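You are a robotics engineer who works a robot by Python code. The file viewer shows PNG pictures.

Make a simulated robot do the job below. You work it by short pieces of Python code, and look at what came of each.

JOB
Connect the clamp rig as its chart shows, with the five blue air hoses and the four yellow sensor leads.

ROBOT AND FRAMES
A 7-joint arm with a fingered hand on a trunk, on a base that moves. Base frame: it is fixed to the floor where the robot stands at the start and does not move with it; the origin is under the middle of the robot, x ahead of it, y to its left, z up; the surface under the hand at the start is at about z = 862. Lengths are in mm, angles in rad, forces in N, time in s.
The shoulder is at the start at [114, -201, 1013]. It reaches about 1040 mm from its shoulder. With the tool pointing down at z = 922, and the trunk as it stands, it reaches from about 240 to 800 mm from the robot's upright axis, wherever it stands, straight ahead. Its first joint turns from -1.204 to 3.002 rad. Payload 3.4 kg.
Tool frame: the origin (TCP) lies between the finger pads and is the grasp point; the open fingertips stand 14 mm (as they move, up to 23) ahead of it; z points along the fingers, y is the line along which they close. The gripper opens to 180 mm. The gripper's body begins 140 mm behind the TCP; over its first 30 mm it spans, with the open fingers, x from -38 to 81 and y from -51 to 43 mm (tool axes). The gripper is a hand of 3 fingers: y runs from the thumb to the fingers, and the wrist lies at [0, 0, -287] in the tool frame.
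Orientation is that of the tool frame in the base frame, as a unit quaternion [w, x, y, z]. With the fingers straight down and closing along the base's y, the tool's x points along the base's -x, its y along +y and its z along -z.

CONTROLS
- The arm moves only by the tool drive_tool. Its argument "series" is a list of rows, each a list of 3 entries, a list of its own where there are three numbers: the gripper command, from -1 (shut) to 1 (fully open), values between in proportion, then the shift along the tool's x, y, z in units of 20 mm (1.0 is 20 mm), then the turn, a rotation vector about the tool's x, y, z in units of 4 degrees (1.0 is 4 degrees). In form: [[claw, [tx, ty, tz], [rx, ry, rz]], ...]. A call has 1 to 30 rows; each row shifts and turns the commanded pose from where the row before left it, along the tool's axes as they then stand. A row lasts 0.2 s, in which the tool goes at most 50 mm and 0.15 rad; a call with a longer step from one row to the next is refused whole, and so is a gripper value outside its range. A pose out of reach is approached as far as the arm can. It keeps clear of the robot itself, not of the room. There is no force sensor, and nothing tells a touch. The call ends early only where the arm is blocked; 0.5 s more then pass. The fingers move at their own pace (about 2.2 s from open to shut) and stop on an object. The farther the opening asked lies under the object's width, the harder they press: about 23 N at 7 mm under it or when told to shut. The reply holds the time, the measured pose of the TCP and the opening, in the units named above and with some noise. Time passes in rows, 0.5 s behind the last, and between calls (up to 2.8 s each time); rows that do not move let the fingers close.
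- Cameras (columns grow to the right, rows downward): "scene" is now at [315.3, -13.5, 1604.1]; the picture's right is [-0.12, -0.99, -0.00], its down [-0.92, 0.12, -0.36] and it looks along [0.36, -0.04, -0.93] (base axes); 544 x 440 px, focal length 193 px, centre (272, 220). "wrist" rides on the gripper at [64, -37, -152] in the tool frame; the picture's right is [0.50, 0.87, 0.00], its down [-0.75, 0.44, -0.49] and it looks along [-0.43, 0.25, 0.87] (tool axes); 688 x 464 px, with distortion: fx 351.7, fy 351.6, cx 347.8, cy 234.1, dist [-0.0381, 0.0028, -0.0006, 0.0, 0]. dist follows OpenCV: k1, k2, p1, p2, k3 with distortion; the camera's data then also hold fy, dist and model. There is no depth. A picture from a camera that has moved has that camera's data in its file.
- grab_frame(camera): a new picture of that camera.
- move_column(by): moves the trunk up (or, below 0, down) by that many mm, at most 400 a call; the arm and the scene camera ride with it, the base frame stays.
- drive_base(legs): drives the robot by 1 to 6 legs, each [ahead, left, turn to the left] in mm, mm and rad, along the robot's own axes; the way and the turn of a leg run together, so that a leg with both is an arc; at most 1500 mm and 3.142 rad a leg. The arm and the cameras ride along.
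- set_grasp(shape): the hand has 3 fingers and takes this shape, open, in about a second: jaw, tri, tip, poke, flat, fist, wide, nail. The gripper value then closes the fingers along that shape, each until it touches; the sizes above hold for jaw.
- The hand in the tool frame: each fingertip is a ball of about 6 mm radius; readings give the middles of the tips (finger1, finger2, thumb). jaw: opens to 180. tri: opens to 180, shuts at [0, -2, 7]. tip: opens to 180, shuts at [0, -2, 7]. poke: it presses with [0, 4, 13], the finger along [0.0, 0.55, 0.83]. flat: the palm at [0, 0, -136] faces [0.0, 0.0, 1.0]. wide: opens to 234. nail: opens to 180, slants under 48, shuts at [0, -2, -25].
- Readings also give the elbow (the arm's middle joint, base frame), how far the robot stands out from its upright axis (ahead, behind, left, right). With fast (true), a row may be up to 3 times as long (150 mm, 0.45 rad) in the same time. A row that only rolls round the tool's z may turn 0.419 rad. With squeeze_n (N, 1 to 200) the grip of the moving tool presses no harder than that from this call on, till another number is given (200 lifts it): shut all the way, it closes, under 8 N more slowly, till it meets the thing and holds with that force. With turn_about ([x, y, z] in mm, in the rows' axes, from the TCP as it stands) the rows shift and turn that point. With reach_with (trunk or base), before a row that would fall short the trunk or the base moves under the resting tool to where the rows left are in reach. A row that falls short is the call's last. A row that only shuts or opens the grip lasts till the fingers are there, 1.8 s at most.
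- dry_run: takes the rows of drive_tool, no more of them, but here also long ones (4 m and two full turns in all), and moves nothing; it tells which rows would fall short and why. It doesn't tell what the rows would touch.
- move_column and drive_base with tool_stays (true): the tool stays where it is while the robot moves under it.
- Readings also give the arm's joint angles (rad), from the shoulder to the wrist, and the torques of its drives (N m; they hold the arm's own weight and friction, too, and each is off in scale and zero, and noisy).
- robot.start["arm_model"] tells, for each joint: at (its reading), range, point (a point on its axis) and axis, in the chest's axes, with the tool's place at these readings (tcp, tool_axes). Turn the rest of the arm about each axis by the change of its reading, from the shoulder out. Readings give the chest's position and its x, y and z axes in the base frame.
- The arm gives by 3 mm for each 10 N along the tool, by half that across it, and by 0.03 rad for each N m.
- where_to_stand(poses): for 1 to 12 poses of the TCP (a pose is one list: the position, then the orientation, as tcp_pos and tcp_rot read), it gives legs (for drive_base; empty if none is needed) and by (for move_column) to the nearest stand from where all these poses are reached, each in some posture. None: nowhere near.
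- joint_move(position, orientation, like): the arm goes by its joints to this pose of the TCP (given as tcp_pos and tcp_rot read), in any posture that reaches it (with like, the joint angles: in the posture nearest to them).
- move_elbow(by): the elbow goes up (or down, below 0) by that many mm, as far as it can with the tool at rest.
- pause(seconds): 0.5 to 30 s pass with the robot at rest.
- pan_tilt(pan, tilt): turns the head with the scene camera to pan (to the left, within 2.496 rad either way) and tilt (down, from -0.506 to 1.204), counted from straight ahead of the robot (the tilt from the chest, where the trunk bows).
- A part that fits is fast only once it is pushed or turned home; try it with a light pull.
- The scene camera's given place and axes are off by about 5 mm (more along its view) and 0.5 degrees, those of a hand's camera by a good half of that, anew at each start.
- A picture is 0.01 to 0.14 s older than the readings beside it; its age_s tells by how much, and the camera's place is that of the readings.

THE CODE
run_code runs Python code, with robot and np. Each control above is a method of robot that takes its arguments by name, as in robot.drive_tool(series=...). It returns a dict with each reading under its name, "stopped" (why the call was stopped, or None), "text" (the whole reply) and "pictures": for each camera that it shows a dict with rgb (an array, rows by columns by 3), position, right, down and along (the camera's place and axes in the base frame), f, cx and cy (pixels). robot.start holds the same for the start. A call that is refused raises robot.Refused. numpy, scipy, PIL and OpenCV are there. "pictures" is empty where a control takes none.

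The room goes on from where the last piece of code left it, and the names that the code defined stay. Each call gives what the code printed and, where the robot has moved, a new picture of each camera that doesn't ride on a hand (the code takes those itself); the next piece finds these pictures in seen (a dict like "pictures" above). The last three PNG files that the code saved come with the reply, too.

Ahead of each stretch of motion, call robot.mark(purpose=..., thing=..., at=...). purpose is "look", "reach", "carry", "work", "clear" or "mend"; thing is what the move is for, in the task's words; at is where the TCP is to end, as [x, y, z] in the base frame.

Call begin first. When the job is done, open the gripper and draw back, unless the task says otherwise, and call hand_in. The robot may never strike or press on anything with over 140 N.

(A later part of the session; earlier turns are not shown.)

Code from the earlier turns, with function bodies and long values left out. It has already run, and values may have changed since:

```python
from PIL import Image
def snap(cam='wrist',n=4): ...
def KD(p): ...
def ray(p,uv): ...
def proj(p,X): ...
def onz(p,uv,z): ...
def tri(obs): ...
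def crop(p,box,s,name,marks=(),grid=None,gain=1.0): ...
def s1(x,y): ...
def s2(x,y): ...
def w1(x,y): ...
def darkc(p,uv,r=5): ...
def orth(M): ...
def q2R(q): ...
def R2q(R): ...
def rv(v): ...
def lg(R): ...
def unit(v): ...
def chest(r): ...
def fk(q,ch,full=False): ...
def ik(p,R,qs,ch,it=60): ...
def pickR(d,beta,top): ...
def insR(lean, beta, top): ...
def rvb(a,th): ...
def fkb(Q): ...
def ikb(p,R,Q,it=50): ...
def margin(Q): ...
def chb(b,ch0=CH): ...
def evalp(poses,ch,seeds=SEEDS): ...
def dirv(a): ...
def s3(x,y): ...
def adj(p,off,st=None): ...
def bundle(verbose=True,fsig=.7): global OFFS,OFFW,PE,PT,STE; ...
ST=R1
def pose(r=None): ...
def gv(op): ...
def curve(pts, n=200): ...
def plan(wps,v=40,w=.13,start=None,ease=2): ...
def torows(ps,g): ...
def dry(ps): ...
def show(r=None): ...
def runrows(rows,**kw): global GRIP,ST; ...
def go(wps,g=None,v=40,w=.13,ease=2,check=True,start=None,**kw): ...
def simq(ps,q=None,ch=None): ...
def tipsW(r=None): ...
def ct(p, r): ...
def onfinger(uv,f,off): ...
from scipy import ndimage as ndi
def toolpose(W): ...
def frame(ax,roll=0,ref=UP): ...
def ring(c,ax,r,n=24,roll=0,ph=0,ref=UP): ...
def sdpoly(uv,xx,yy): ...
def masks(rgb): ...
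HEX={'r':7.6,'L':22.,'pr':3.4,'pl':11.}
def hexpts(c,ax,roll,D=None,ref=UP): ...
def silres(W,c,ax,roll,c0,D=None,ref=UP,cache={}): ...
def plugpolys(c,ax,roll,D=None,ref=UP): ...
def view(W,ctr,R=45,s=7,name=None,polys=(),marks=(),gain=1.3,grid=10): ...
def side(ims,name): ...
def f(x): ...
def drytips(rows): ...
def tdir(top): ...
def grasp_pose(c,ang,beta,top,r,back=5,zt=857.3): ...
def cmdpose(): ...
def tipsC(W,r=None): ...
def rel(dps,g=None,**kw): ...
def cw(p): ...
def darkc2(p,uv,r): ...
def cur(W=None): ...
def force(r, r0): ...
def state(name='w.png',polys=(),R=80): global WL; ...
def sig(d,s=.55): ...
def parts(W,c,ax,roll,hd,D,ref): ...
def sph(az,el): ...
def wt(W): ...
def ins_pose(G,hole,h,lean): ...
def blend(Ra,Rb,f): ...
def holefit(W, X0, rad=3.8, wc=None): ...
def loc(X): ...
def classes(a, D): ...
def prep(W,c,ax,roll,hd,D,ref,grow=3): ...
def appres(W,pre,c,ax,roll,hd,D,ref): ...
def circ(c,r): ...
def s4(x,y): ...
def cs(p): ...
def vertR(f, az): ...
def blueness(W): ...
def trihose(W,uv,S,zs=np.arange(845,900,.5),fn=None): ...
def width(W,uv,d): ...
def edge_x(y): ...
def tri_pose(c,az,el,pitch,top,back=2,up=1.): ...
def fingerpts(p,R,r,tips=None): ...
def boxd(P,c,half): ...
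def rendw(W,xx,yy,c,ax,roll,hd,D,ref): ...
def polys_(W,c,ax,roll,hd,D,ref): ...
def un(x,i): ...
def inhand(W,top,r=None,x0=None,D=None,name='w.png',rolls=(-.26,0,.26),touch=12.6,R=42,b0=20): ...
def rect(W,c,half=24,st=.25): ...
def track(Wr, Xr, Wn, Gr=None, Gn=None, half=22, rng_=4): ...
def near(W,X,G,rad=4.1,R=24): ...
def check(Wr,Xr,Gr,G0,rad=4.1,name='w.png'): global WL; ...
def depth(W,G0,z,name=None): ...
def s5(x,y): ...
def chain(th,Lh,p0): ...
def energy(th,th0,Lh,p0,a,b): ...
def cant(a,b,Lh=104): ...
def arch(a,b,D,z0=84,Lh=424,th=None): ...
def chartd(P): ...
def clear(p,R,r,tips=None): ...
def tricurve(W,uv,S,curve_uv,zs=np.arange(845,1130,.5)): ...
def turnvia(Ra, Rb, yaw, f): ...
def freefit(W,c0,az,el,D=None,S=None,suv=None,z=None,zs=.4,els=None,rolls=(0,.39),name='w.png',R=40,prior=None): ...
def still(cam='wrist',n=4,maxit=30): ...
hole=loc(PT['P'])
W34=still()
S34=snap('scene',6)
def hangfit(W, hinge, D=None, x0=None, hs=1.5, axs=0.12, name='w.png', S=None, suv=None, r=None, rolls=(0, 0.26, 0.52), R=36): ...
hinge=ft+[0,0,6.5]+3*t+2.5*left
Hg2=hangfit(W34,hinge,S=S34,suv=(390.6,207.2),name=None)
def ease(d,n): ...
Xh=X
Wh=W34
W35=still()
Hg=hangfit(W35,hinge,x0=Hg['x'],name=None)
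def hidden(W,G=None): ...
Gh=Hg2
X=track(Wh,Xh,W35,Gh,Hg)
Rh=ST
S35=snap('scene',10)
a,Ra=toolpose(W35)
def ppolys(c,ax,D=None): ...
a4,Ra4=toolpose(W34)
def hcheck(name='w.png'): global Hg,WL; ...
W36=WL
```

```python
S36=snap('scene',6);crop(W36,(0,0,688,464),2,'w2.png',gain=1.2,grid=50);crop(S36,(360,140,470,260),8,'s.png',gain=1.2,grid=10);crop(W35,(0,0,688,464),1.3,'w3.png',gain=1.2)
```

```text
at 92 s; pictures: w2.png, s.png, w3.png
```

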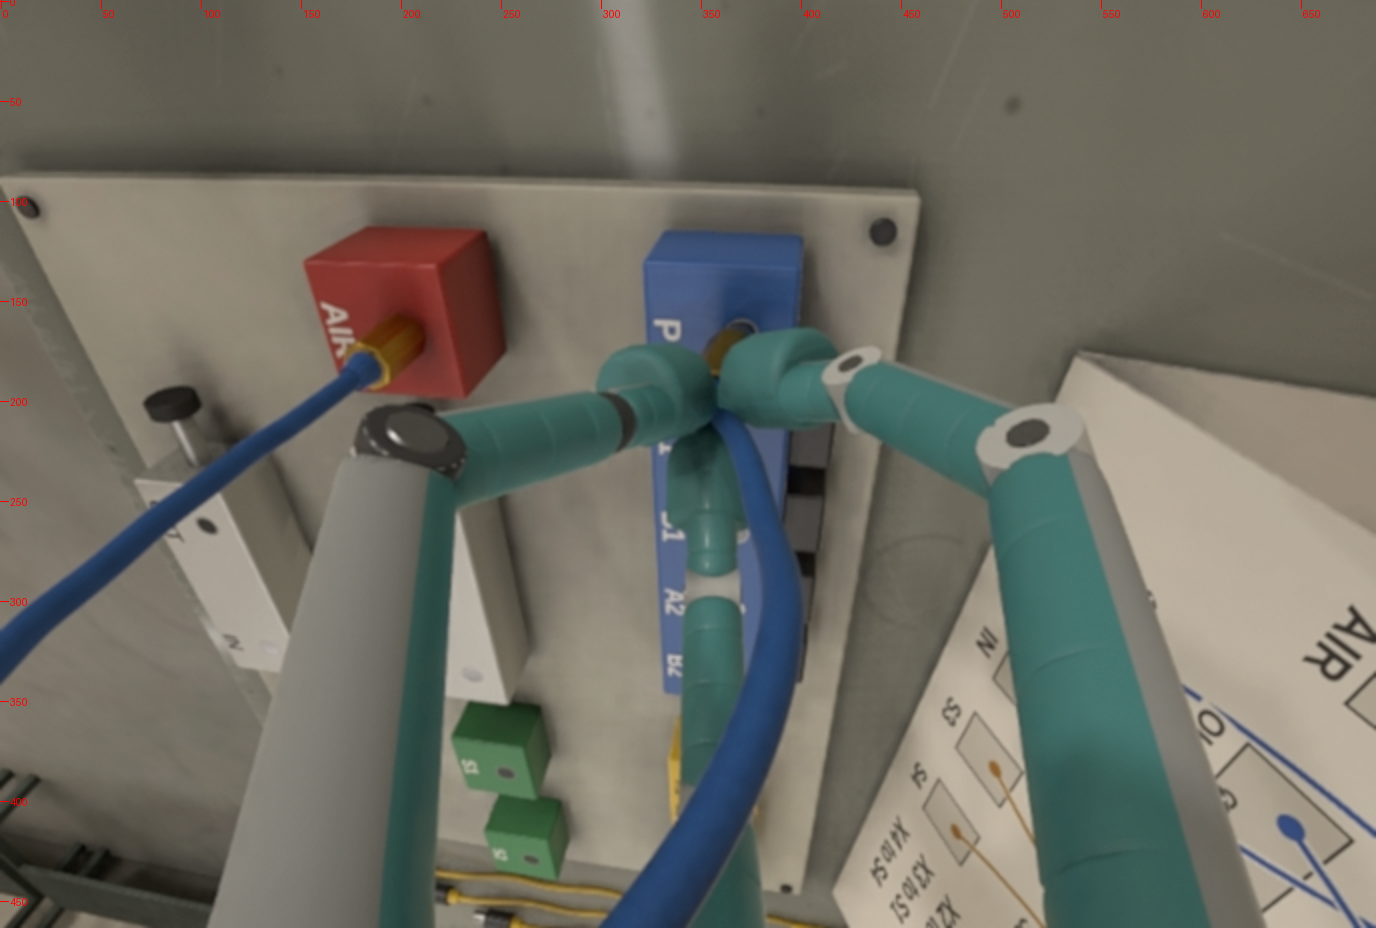

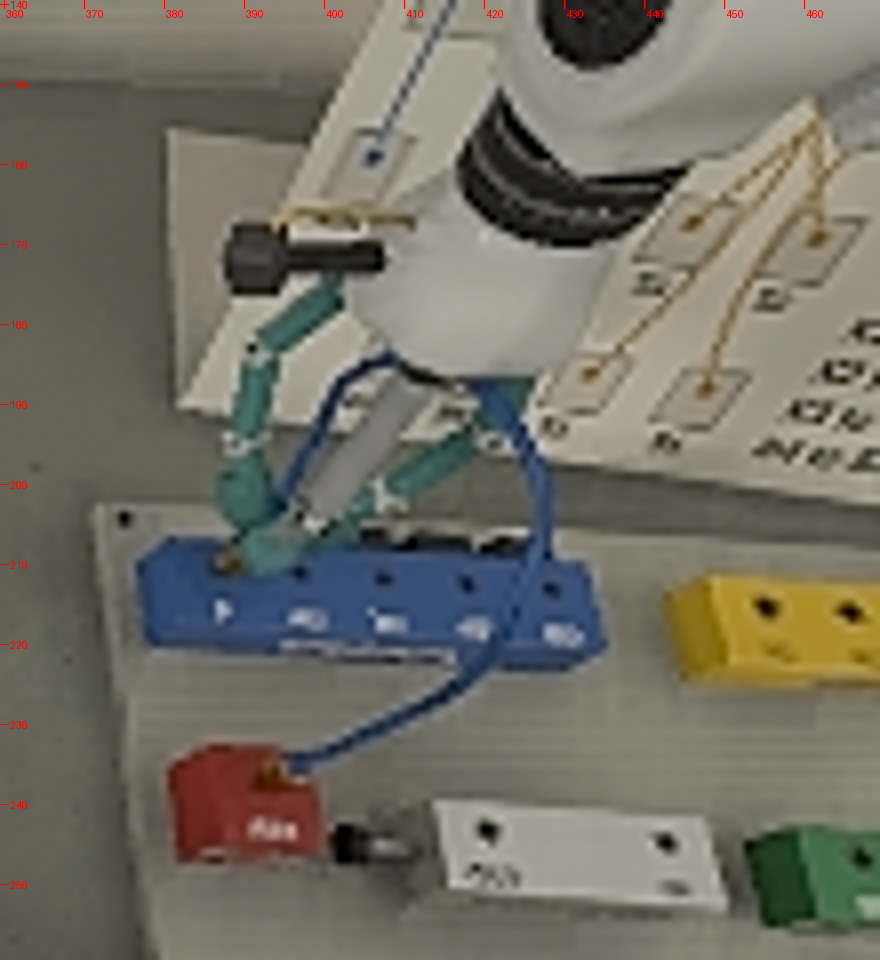

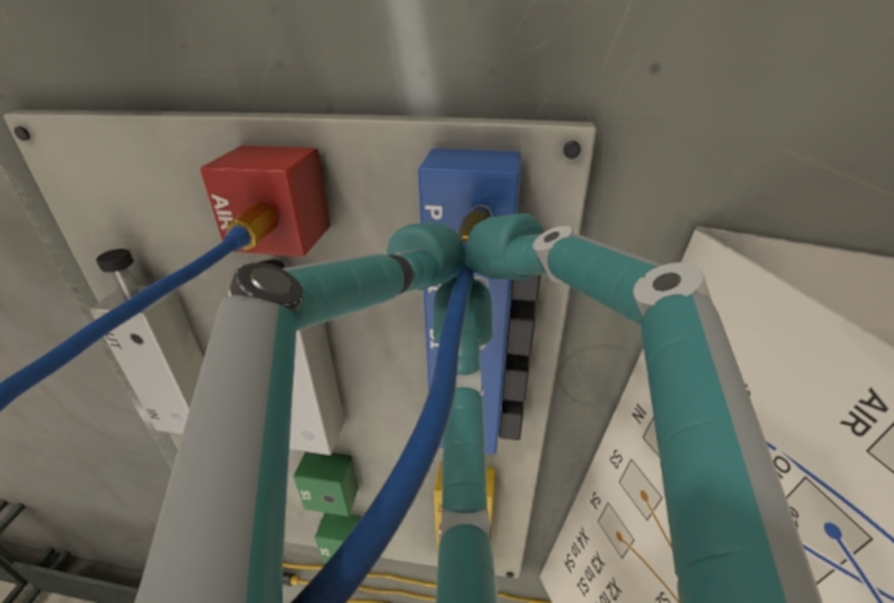

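```python
import inspect
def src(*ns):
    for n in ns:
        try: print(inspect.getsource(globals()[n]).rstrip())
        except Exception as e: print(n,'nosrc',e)
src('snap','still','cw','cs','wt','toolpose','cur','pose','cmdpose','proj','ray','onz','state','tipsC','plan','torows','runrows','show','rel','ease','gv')
```

```text
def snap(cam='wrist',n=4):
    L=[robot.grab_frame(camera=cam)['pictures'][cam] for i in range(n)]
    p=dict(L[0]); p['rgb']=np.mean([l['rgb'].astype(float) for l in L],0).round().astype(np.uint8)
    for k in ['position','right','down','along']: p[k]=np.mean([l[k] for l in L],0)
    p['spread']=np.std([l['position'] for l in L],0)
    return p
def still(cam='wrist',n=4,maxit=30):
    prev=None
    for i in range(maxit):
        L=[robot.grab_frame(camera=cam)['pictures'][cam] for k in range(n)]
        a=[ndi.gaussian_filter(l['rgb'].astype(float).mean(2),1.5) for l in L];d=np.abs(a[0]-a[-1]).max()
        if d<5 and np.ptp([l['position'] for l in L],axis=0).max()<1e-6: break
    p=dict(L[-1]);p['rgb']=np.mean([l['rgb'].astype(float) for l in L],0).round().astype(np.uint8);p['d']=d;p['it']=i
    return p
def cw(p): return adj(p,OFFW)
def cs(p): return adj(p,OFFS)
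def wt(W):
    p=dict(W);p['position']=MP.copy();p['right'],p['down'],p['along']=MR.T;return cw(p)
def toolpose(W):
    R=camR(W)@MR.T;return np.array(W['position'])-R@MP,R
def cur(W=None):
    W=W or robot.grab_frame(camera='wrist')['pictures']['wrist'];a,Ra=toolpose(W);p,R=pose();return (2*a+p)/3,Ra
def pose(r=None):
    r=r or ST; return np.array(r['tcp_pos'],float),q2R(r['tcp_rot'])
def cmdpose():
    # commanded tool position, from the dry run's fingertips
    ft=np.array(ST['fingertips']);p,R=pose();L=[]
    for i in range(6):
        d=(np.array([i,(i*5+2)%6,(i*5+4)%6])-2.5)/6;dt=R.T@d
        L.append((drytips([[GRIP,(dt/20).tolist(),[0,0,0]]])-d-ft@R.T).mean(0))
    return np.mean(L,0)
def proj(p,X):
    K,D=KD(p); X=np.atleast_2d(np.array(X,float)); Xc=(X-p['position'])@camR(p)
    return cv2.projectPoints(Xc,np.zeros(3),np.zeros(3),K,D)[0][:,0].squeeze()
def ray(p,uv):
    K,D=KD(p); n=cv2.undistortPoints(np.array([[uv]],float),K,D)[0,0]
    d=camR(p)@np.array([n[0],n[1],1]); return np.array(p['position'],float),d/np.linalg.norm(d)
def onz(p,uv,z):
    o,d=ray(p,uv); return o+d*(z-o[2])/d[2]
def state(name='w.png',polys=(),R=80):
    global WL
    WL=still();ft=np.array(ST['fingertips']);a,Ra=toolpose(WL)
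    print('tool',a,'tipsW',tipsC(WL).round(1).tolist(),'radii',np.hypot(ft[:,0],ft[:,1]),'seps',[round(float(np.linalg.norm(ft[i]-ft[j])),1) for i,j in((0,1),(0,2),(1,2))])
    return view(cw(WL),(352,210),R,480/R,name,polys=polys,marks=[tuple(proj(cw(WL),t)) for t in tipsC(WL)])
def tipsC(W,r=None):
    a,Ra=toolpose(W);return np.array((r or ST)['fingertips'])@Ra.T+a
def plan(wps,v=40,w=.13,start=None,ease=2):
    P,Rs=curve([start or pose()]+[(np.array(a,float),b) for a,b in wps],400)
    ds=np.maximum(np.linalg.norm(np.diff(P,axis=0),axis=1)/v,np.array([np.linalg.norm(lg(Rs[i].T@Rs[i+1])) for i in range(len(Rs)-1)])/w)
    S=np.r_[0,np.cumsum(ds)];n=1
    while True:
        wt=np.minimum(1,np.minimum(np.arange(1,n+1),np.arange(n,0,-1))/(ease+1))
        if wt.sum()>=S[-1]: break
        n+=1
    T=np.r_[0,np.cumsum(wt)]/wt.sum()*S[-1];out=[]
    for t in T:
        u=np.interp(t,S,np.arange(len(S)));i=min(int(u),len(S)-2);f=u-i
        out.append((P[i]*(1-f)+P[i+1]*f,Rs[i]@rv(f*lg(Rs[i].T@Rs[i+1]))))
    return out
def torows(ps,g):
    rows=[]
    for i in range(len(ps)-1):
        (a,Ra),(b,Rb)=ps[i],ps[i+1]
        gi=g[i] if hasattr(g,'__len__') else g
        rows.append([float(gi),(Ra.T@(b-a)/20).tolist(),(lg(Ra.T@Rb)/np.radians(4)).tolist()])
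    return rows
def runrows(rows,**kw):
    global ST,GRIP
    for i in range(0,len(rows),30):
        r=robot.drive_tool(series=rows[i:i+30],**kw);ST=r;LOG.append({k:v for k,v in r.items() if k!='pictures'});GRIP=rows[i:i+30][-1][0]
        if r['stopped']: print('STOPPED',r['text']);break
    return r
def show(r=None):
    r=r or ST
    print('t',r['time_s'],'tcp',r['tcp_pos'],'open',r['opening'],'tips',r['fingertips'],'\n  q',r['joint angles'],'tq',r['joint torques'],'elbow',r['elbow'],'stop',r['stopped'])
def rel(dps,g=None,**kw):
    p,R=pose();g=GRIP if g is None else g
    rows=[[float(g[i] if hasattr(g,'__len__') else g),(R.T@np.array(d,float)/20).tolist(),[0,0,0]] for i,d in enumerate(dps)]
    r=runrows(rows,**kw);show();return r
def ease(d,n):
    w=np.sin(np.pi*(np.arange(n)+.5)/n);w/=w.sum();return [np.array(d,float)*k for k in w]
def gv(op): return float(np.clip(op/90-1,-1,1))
at 92 s; pictures: none, as the robot has not moved
```

```python
np.set_printoptions(precision=2,suppress=True,linewidth=160)
WL=still();S=still('scene')
Image.fromarray(WL['rgb']).resize((1376,928),Image.LANCZOS).save('a.png')
Image.fromarray(S['rgb']).resize((1360,1100),Image.LANCZOS).save('b.png')
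hcheck('c.png')
print(tipsC(WL))
```

```text
fit [-1.14, 1.5, 13.33, 0.12, 0.02, -0.56] 0.0413 tip [625.33 146.97 898.49] axis [ 0.08  0.08 -0.99]
track [-1.    1.25  0.  ] F [-0.54  0.24  0.74] tool [623.22 146.23 954.62]
tip-hole [0.17 1.91 1.79] axis [ 0.08  0.08 -0.99] foot-hole [0.32 2.06]
[[630.05 149.67 945.16]
 [622.42 137.53 947.41]
 [617.66 148.83 945.85]]
at 92 s; pictures: a.png, b.png, c.png
```

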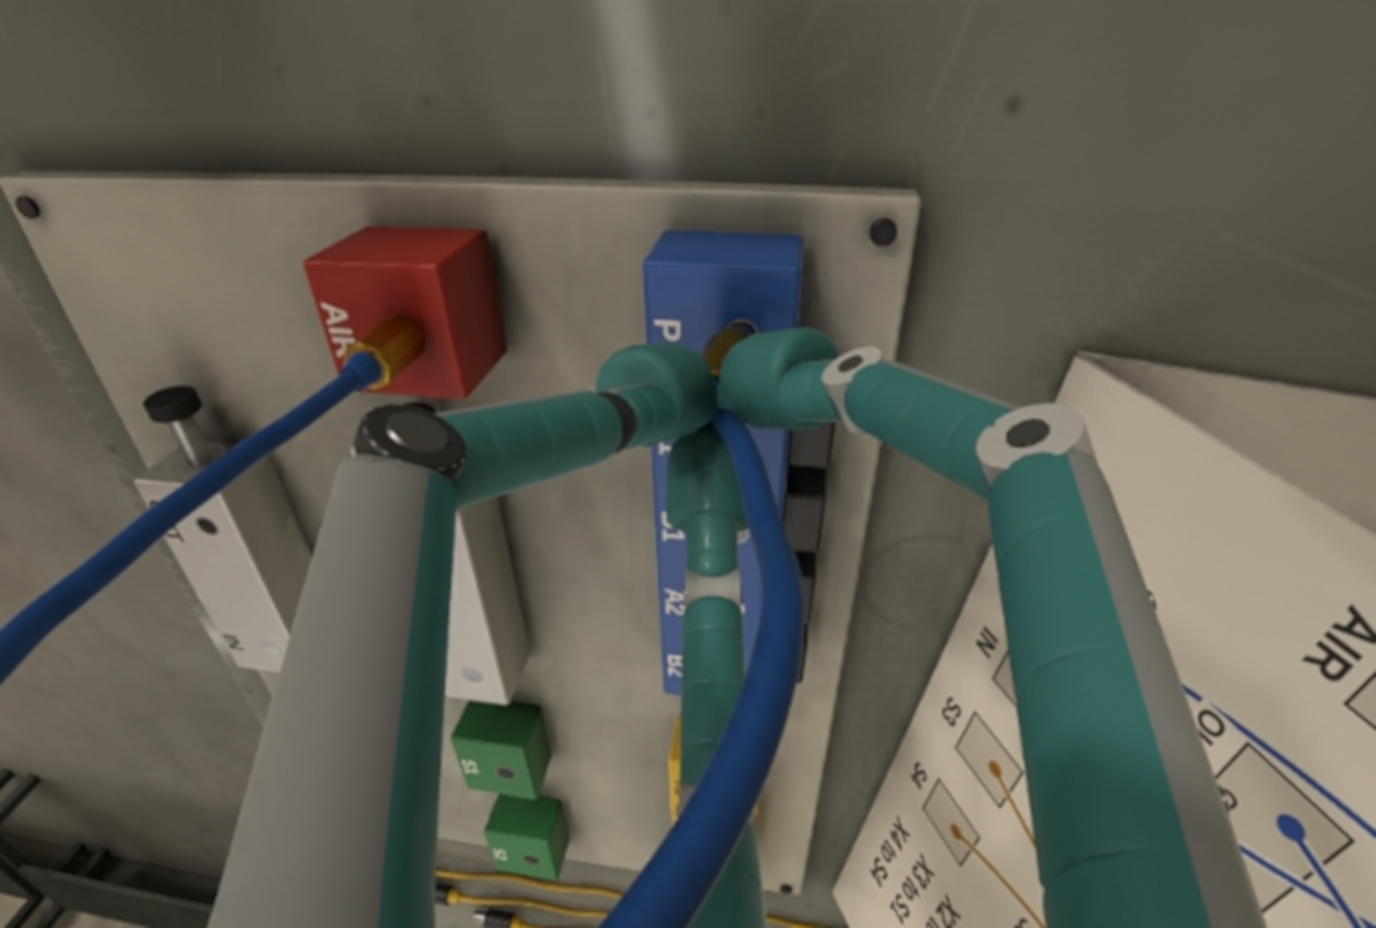

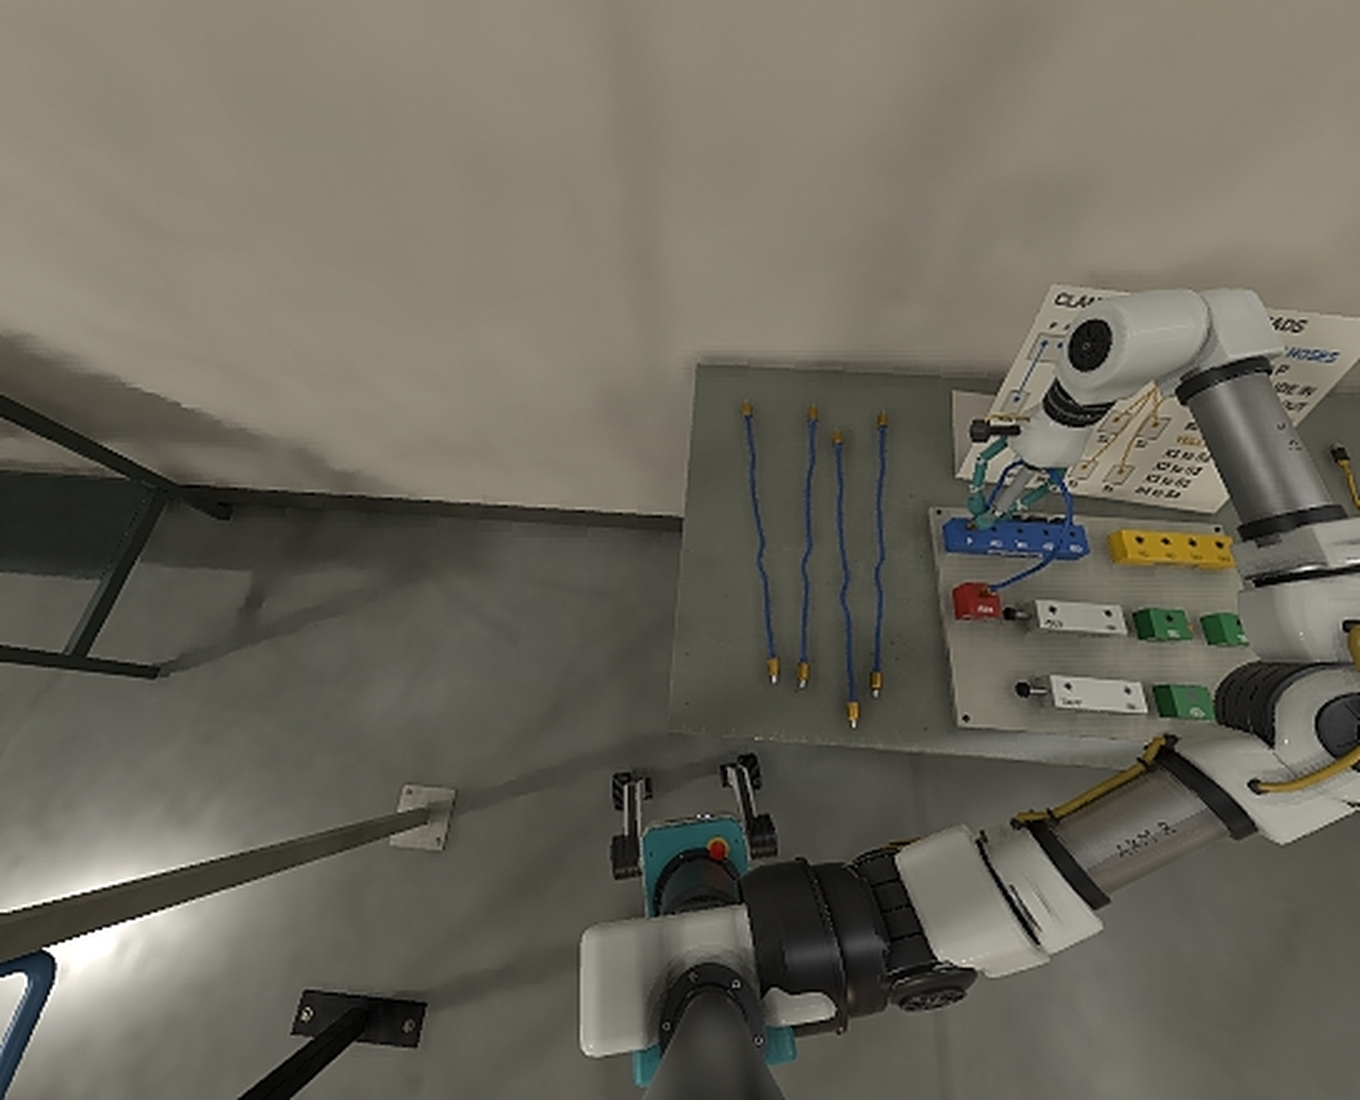

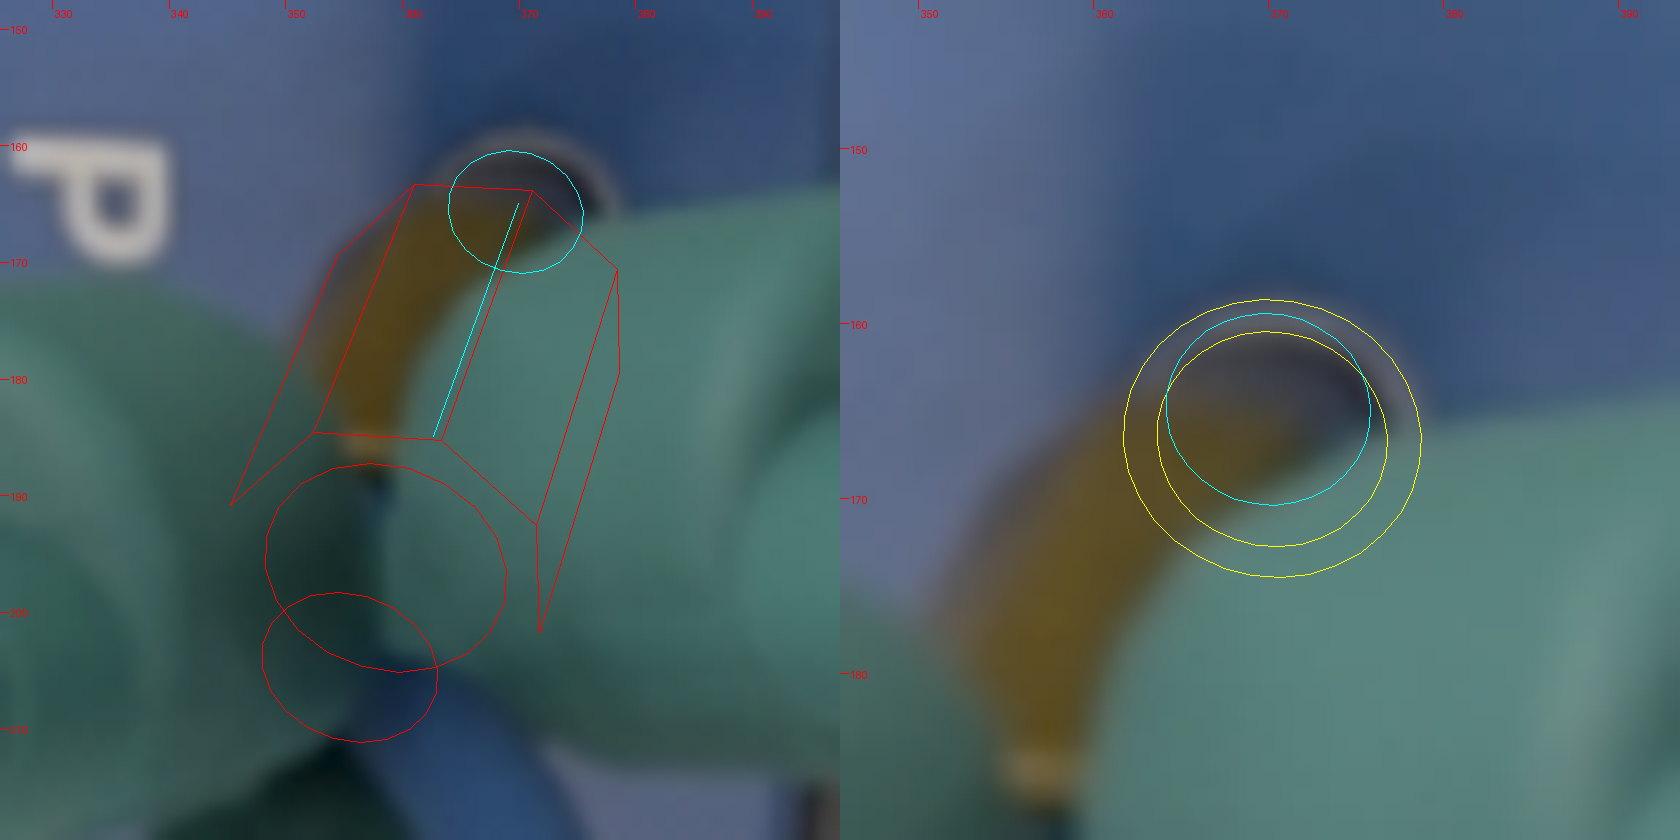

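```python
robot.mark(purpose='work',thing='blue hose plug into P',at=[625,146,930])
rel(ease([2,0.3,-8],4),g=gv(7))
WL=still();print(tipsC(WL),force(ST,Rh))
hcheck('c.png')
Image.fromarray(WL['rgb']).resize((1376,928),Image.LANCZOS).save('a.png')
```

```text
t 93.6 tcp [625.3, 145.5, 946.6] open 8.1 tips [[9.6, 5.6, 7.9], [-9.4, 4.4, 6.0], [0.0, -10.2, 7.4]] 
  q [-0.248, 2.152, 0.602, 1.227, -1.166, 1.84, -2.416] tq [15.23, 14.82, 7.34, -3.79, 0.58, 0.16, -0.12] elbow [319.4, 91.9, 1185.7] stop None
[[634.6  149.23 935.91]
 [623.16 134.7  940.81]
 [616.45 150.69 939.16]] [-0.12  0.03  1.34]
  fit [-0.99, 5.26, 12.84, -0.08, -0.16, -0.53] 0.0621 tip [620.02 141.65 890.03] axis [-0.17  0.03 -0.98]
track [-0.25  1.    0.  ] F [-0.12  0.03  1.34] tool [625.85 145.35 945.62]
tip-hole [-5.89 -3.15 -6.66] axis [-0.17  0.03 -0.98] foot-hole [-4.72 -3.34]
at 94 s; pictures: scene, c.png, a.png
```

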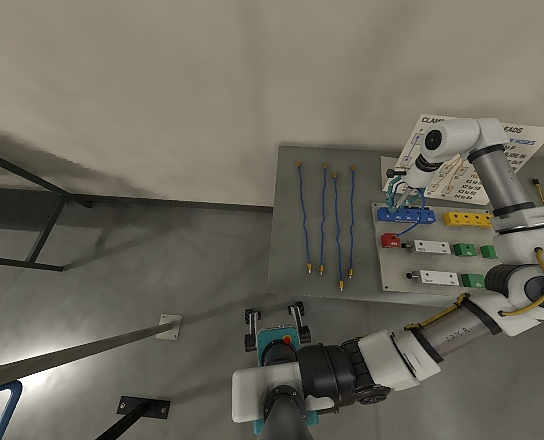

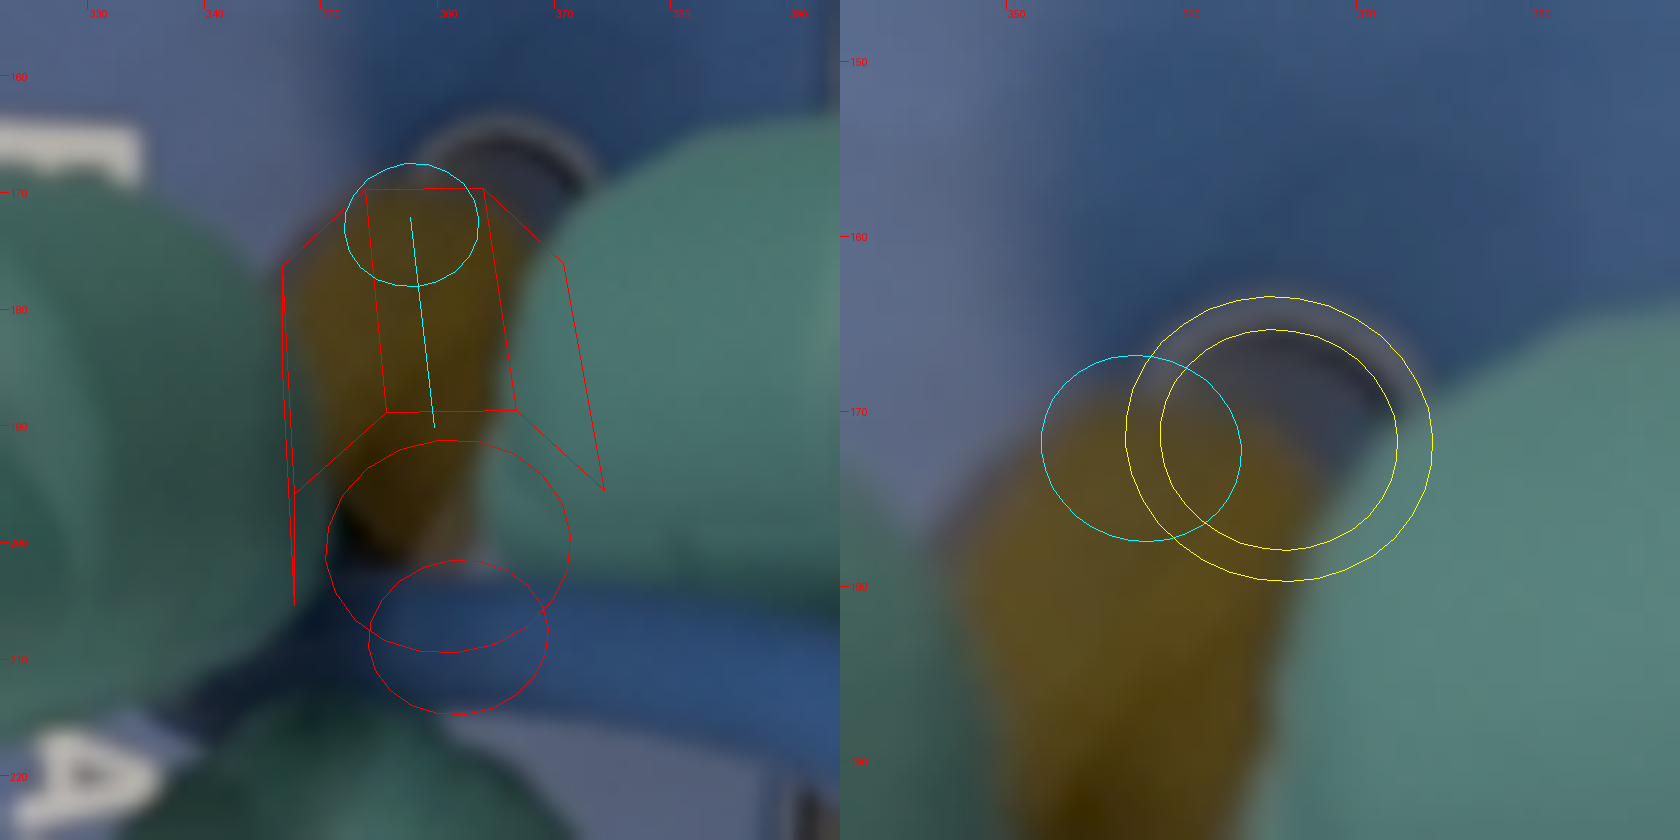

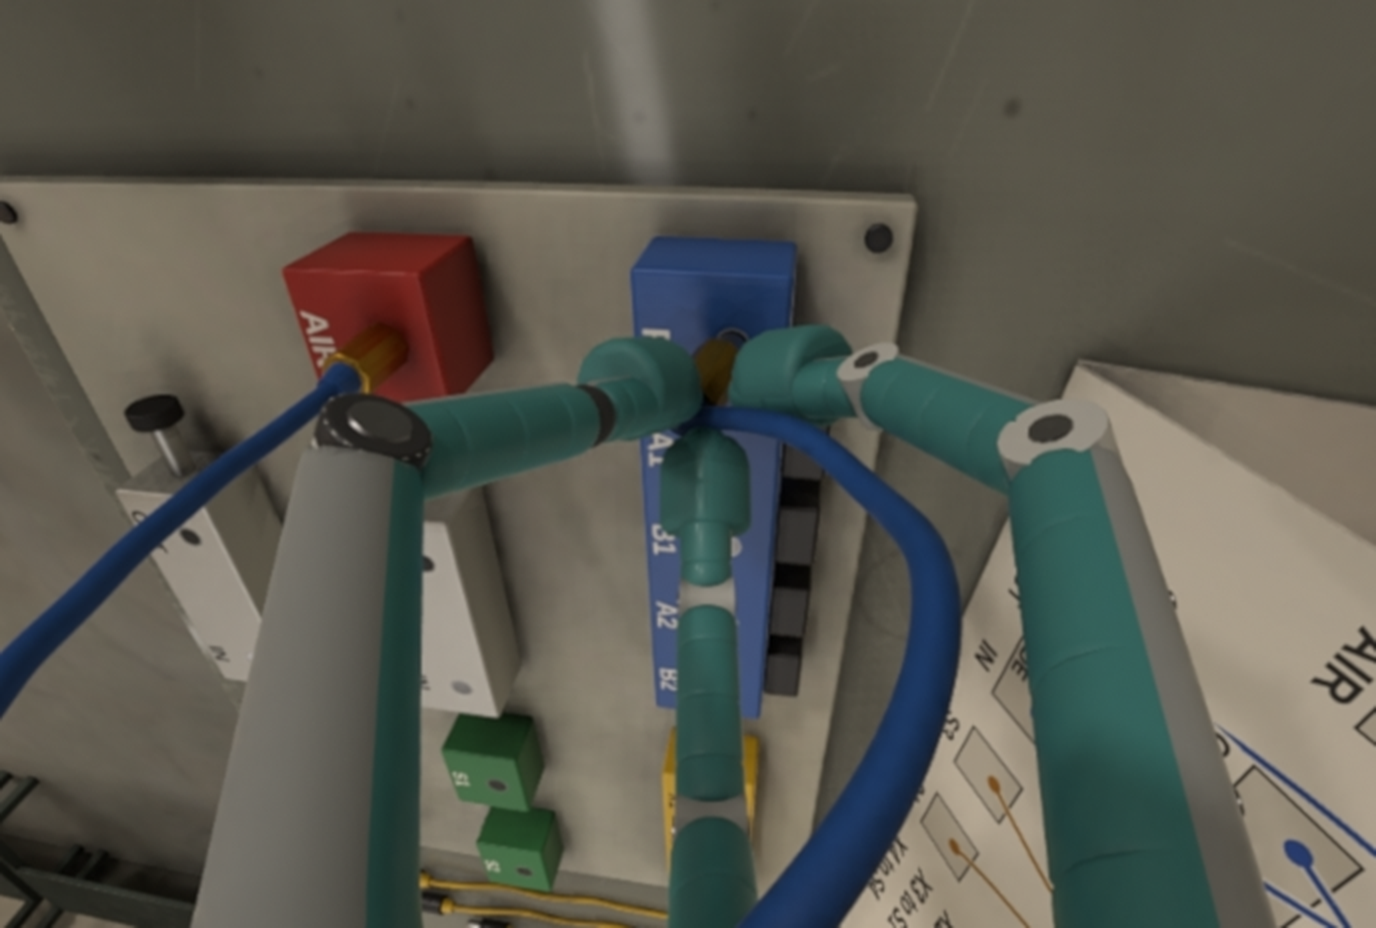

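```python
X=track(Wh,Xh,WL,Gh,Hg);print(X)
Wc=cw(WL)
for uv in [(336,212),(340,208),(350,205)]:
    o,d=ray(Wc,uv)
    # point on ray 43.4 from the hole
    b=d@(o-X);c=(o-X)@(o-X)-43.4**2;t=-b-np.sqrt(b*b-c);print(uv,o+t*d)
im1=view(Wc,(352,200),50,9,None,marks=[tuple(proj(Wc,t)) for t in tipsC(WL)],gain=1.8)
S=still('scene');im2=view(cs(S),X,30,15,None,gain=1.4)
side([im1,im2],'a.png')
```

```text
[625.91 144.81 896.7 ]
(336, 212) [615.01 141.83 938.6 ]
(340, 208) [617.53 144.56 939.28]
(350, 205) [622.96 146.61 939.96]
at 94 s; pictures: a.png
```

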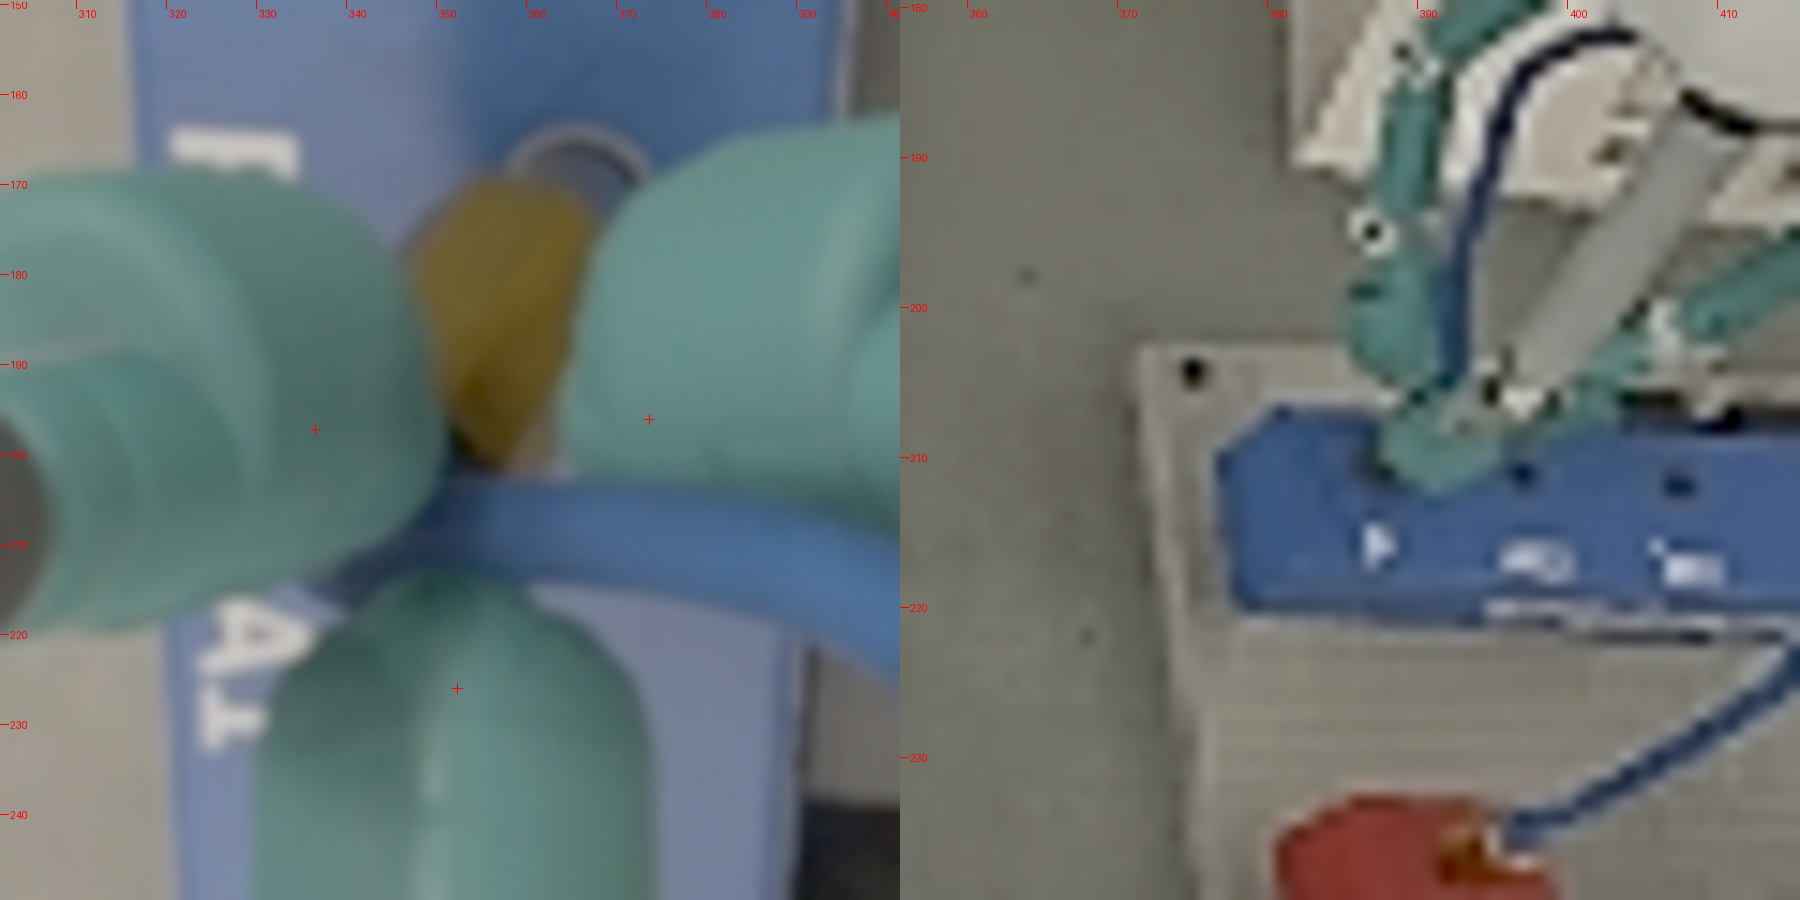

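```python
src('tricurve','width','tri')
Sc=cs(S)
print('tips in scene',proj(Sc,tipsC(WL)),'hole',proj(Sc,X))
for uv in [(350,208.3),(360,208.3),(370,208.8),(380,209.7),(390,212),(400,216.5),(420,230),(450,260)]:
    o,d=ray(Wc,uv)
    print(uv,[( (o+t*d).round(0).tolist(),proj(Sc,o+t*d).round(1).tolist()) for t in (150,160,170,180)])
```

```text
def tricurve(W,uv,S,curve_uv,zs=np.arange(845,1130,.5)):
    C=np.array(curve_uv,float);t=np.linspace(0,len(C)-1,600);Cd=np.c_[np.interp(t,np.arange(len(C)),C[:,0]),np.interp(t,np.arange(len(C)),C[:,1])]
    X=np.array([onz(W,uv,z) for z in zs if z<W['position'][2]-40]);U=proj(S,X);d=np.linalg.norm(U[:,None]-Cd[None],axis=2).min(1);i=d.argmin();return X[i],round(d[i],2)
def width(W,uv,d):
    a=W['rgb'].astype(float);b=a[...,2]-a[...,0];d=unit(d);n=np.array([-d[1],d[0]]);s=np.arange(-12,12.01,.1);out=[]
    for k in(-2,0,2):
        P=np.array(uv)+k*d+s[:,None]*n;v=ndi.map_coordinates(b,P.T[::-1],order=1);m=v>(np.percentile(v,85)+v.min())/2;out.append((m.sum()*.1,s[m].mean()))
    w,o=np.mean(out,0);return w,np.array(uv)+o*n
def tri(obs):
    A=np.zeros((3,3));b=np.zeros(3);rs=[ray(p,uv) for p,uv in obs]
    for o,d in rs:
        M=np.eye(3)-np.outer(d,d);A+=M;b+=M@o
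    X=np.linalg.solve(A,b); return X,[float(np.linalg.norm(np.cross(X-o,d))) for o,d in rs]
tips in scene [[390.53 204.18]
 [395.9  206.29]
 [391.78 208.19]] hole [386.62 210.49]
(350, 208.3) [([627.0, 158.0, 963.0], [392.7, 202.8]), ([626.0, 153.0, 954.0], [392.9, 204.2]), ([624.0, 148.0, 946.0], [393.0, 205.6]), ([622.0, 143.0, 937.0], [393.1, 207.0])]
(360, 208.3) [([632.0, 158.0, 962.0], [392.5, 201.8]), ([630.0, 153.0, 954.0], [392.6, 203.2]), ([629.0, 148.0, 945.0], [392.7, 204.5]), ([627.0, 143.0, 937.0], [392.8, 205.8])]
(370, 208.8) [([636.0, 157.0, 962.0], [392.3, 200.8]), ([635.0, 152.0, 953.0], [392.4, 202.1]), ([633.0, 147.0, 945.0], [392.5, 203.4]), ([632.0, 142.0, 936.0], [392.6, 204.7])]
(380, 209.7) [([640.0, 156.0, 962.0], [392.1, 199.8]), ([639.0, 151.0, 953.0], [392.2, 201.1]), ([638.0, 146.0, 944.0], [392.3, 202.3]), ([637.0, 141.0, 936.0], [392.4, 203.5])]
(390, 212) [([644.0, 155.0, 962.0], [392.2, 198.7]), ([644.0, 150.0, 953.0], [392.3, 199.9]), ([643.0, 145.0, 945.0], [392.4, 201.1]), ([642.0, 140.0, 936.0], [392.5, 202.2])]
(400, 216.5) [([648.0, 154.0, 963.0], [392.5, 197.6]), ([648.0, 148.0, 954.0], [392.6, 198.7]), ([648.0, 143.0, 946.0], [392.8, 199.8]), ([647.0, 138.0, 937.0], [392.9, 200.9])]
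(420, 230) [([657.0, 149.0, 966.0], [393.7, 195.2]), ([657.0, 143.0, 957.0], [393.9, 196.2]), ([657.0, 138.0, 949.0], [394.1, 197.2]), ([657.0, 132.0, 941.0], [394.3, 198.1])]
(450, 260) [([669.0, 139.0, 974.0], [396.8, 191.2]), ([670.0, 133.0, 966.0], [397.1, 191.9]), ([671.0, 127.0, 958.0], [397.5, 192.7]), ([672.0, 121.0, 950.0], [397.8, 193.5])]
at 94 s; pictures: none, as the robot has not moved
```

```python
for uv,d in [((358,208.3),(1,0)),((365,208.5),(1,0.05)),((372,209),(1,.07)),((380,209.7),(1,.15)),((390,212),(1,.3)),((400,216.5),(1,.55)),((420,230),(1,.9)),((450,260),(1,1.2)),((468,310),(0,1)),((440,390),(-.6,1)),((400,440),(-.8,1))]:
    w,u=width(WL,uv,d);o,dd=ray(Wc,u);ca=dd@np.array(Wc['along']);n=unit([-d[1],d[0]]);o2,d2=ray(Wc,u+n*w/2);o3,d3=ray(Wc,u-n*w/2);ang=np.arccos(d2@d3)
    t=6.17/ang;print(uv,round(w,2),round(t),o+t*dd)
print(Wc['position'])
```

```text
(358, 208.3) 17.97 121 [635.09 170.99 987.35]
(365, 208.5) 12.33 177 [630.15 143.59 939.05]
(372, 209) 10.93 200 [631.08 131.76 919.13]
(380, 209.7) 11.27 194 [636.   133.74 923.89]
(390, 212) 11.7 188 [641.8  135.84 929.81]
(400, 216.5) 13.9 159 [648.08 149.06 955.29]
(420, 230) 14.7 152 [656.31 147.53 964.65]
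(450, 260) 17.67 129 [666.8  152.12 989.59]
(468, 310) 21.43 113 [ 669.75  151.28 1012.7 ]
(440, 390) 18.2 143 [ 663.35  111.54 1014.45]
(400, 440) 21.1 129 [ 650.48  115.31 1035.89]
[ 653.4   232.15 1090.47]
at 94 s; pictures: none, as the robot has not moved
```

```python
robot.mark(purpose='mend',thing='blue hose plug into P',at=[625,146,955])
rel(ease([0,0,9],4),g=[gv(7),-1,-1,-1],squeeze_n=14)
WL=still();print(tipsC(WL),force(ST,Rh))
Hg['x']=np.array([-1.14, 1.5, 14.33, 0.12, 0.02, -0.56])
hcheck('c.png')
Image.fromarray(WL['rgb']).resize((1376,928),Image.LANCZOS).save('a.png')
```

```text
t 94.9 tcp [625.0, 147.4, 954.7] open 0.1 tips [[6.8, 5.0, 8.1], [-8.3, 5.2, 7.5], [-0.9, -3.8, 8.1]] 
  q [-0.241, 2.161, 0.602, 1.218, -1.161, 1.85, -2.419] tq [16.62, 15.33, 7.71, -3.95, 0.73, 0.22, -0.13] elbow [318.7, 96.6, 1191.5] stop None
[[631.74 149.1  945.33]
 [623.48 136.77 948.21]
 [620.26 147.94 947.23]] [-0.15 -0.09 -0.76]
  fit [-3.04, 1.55, 13.75, 0.14, -0.01, -0.57] 0.0378 tip [625.65 147.72 898.61] axis [ 0.07  0.12 -0.99]
track [-0.75  1.5   0.  ] F [-0.15 -0.09 -0.76] tool [625.1  147.11 954.76]
tip-hole [0.23 2.41 1.91] axis [ 0.07  0.12 -0.99] foot-hole [0.37 2.64]
at 95 s; pictures: scene, c.png, a.png
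```

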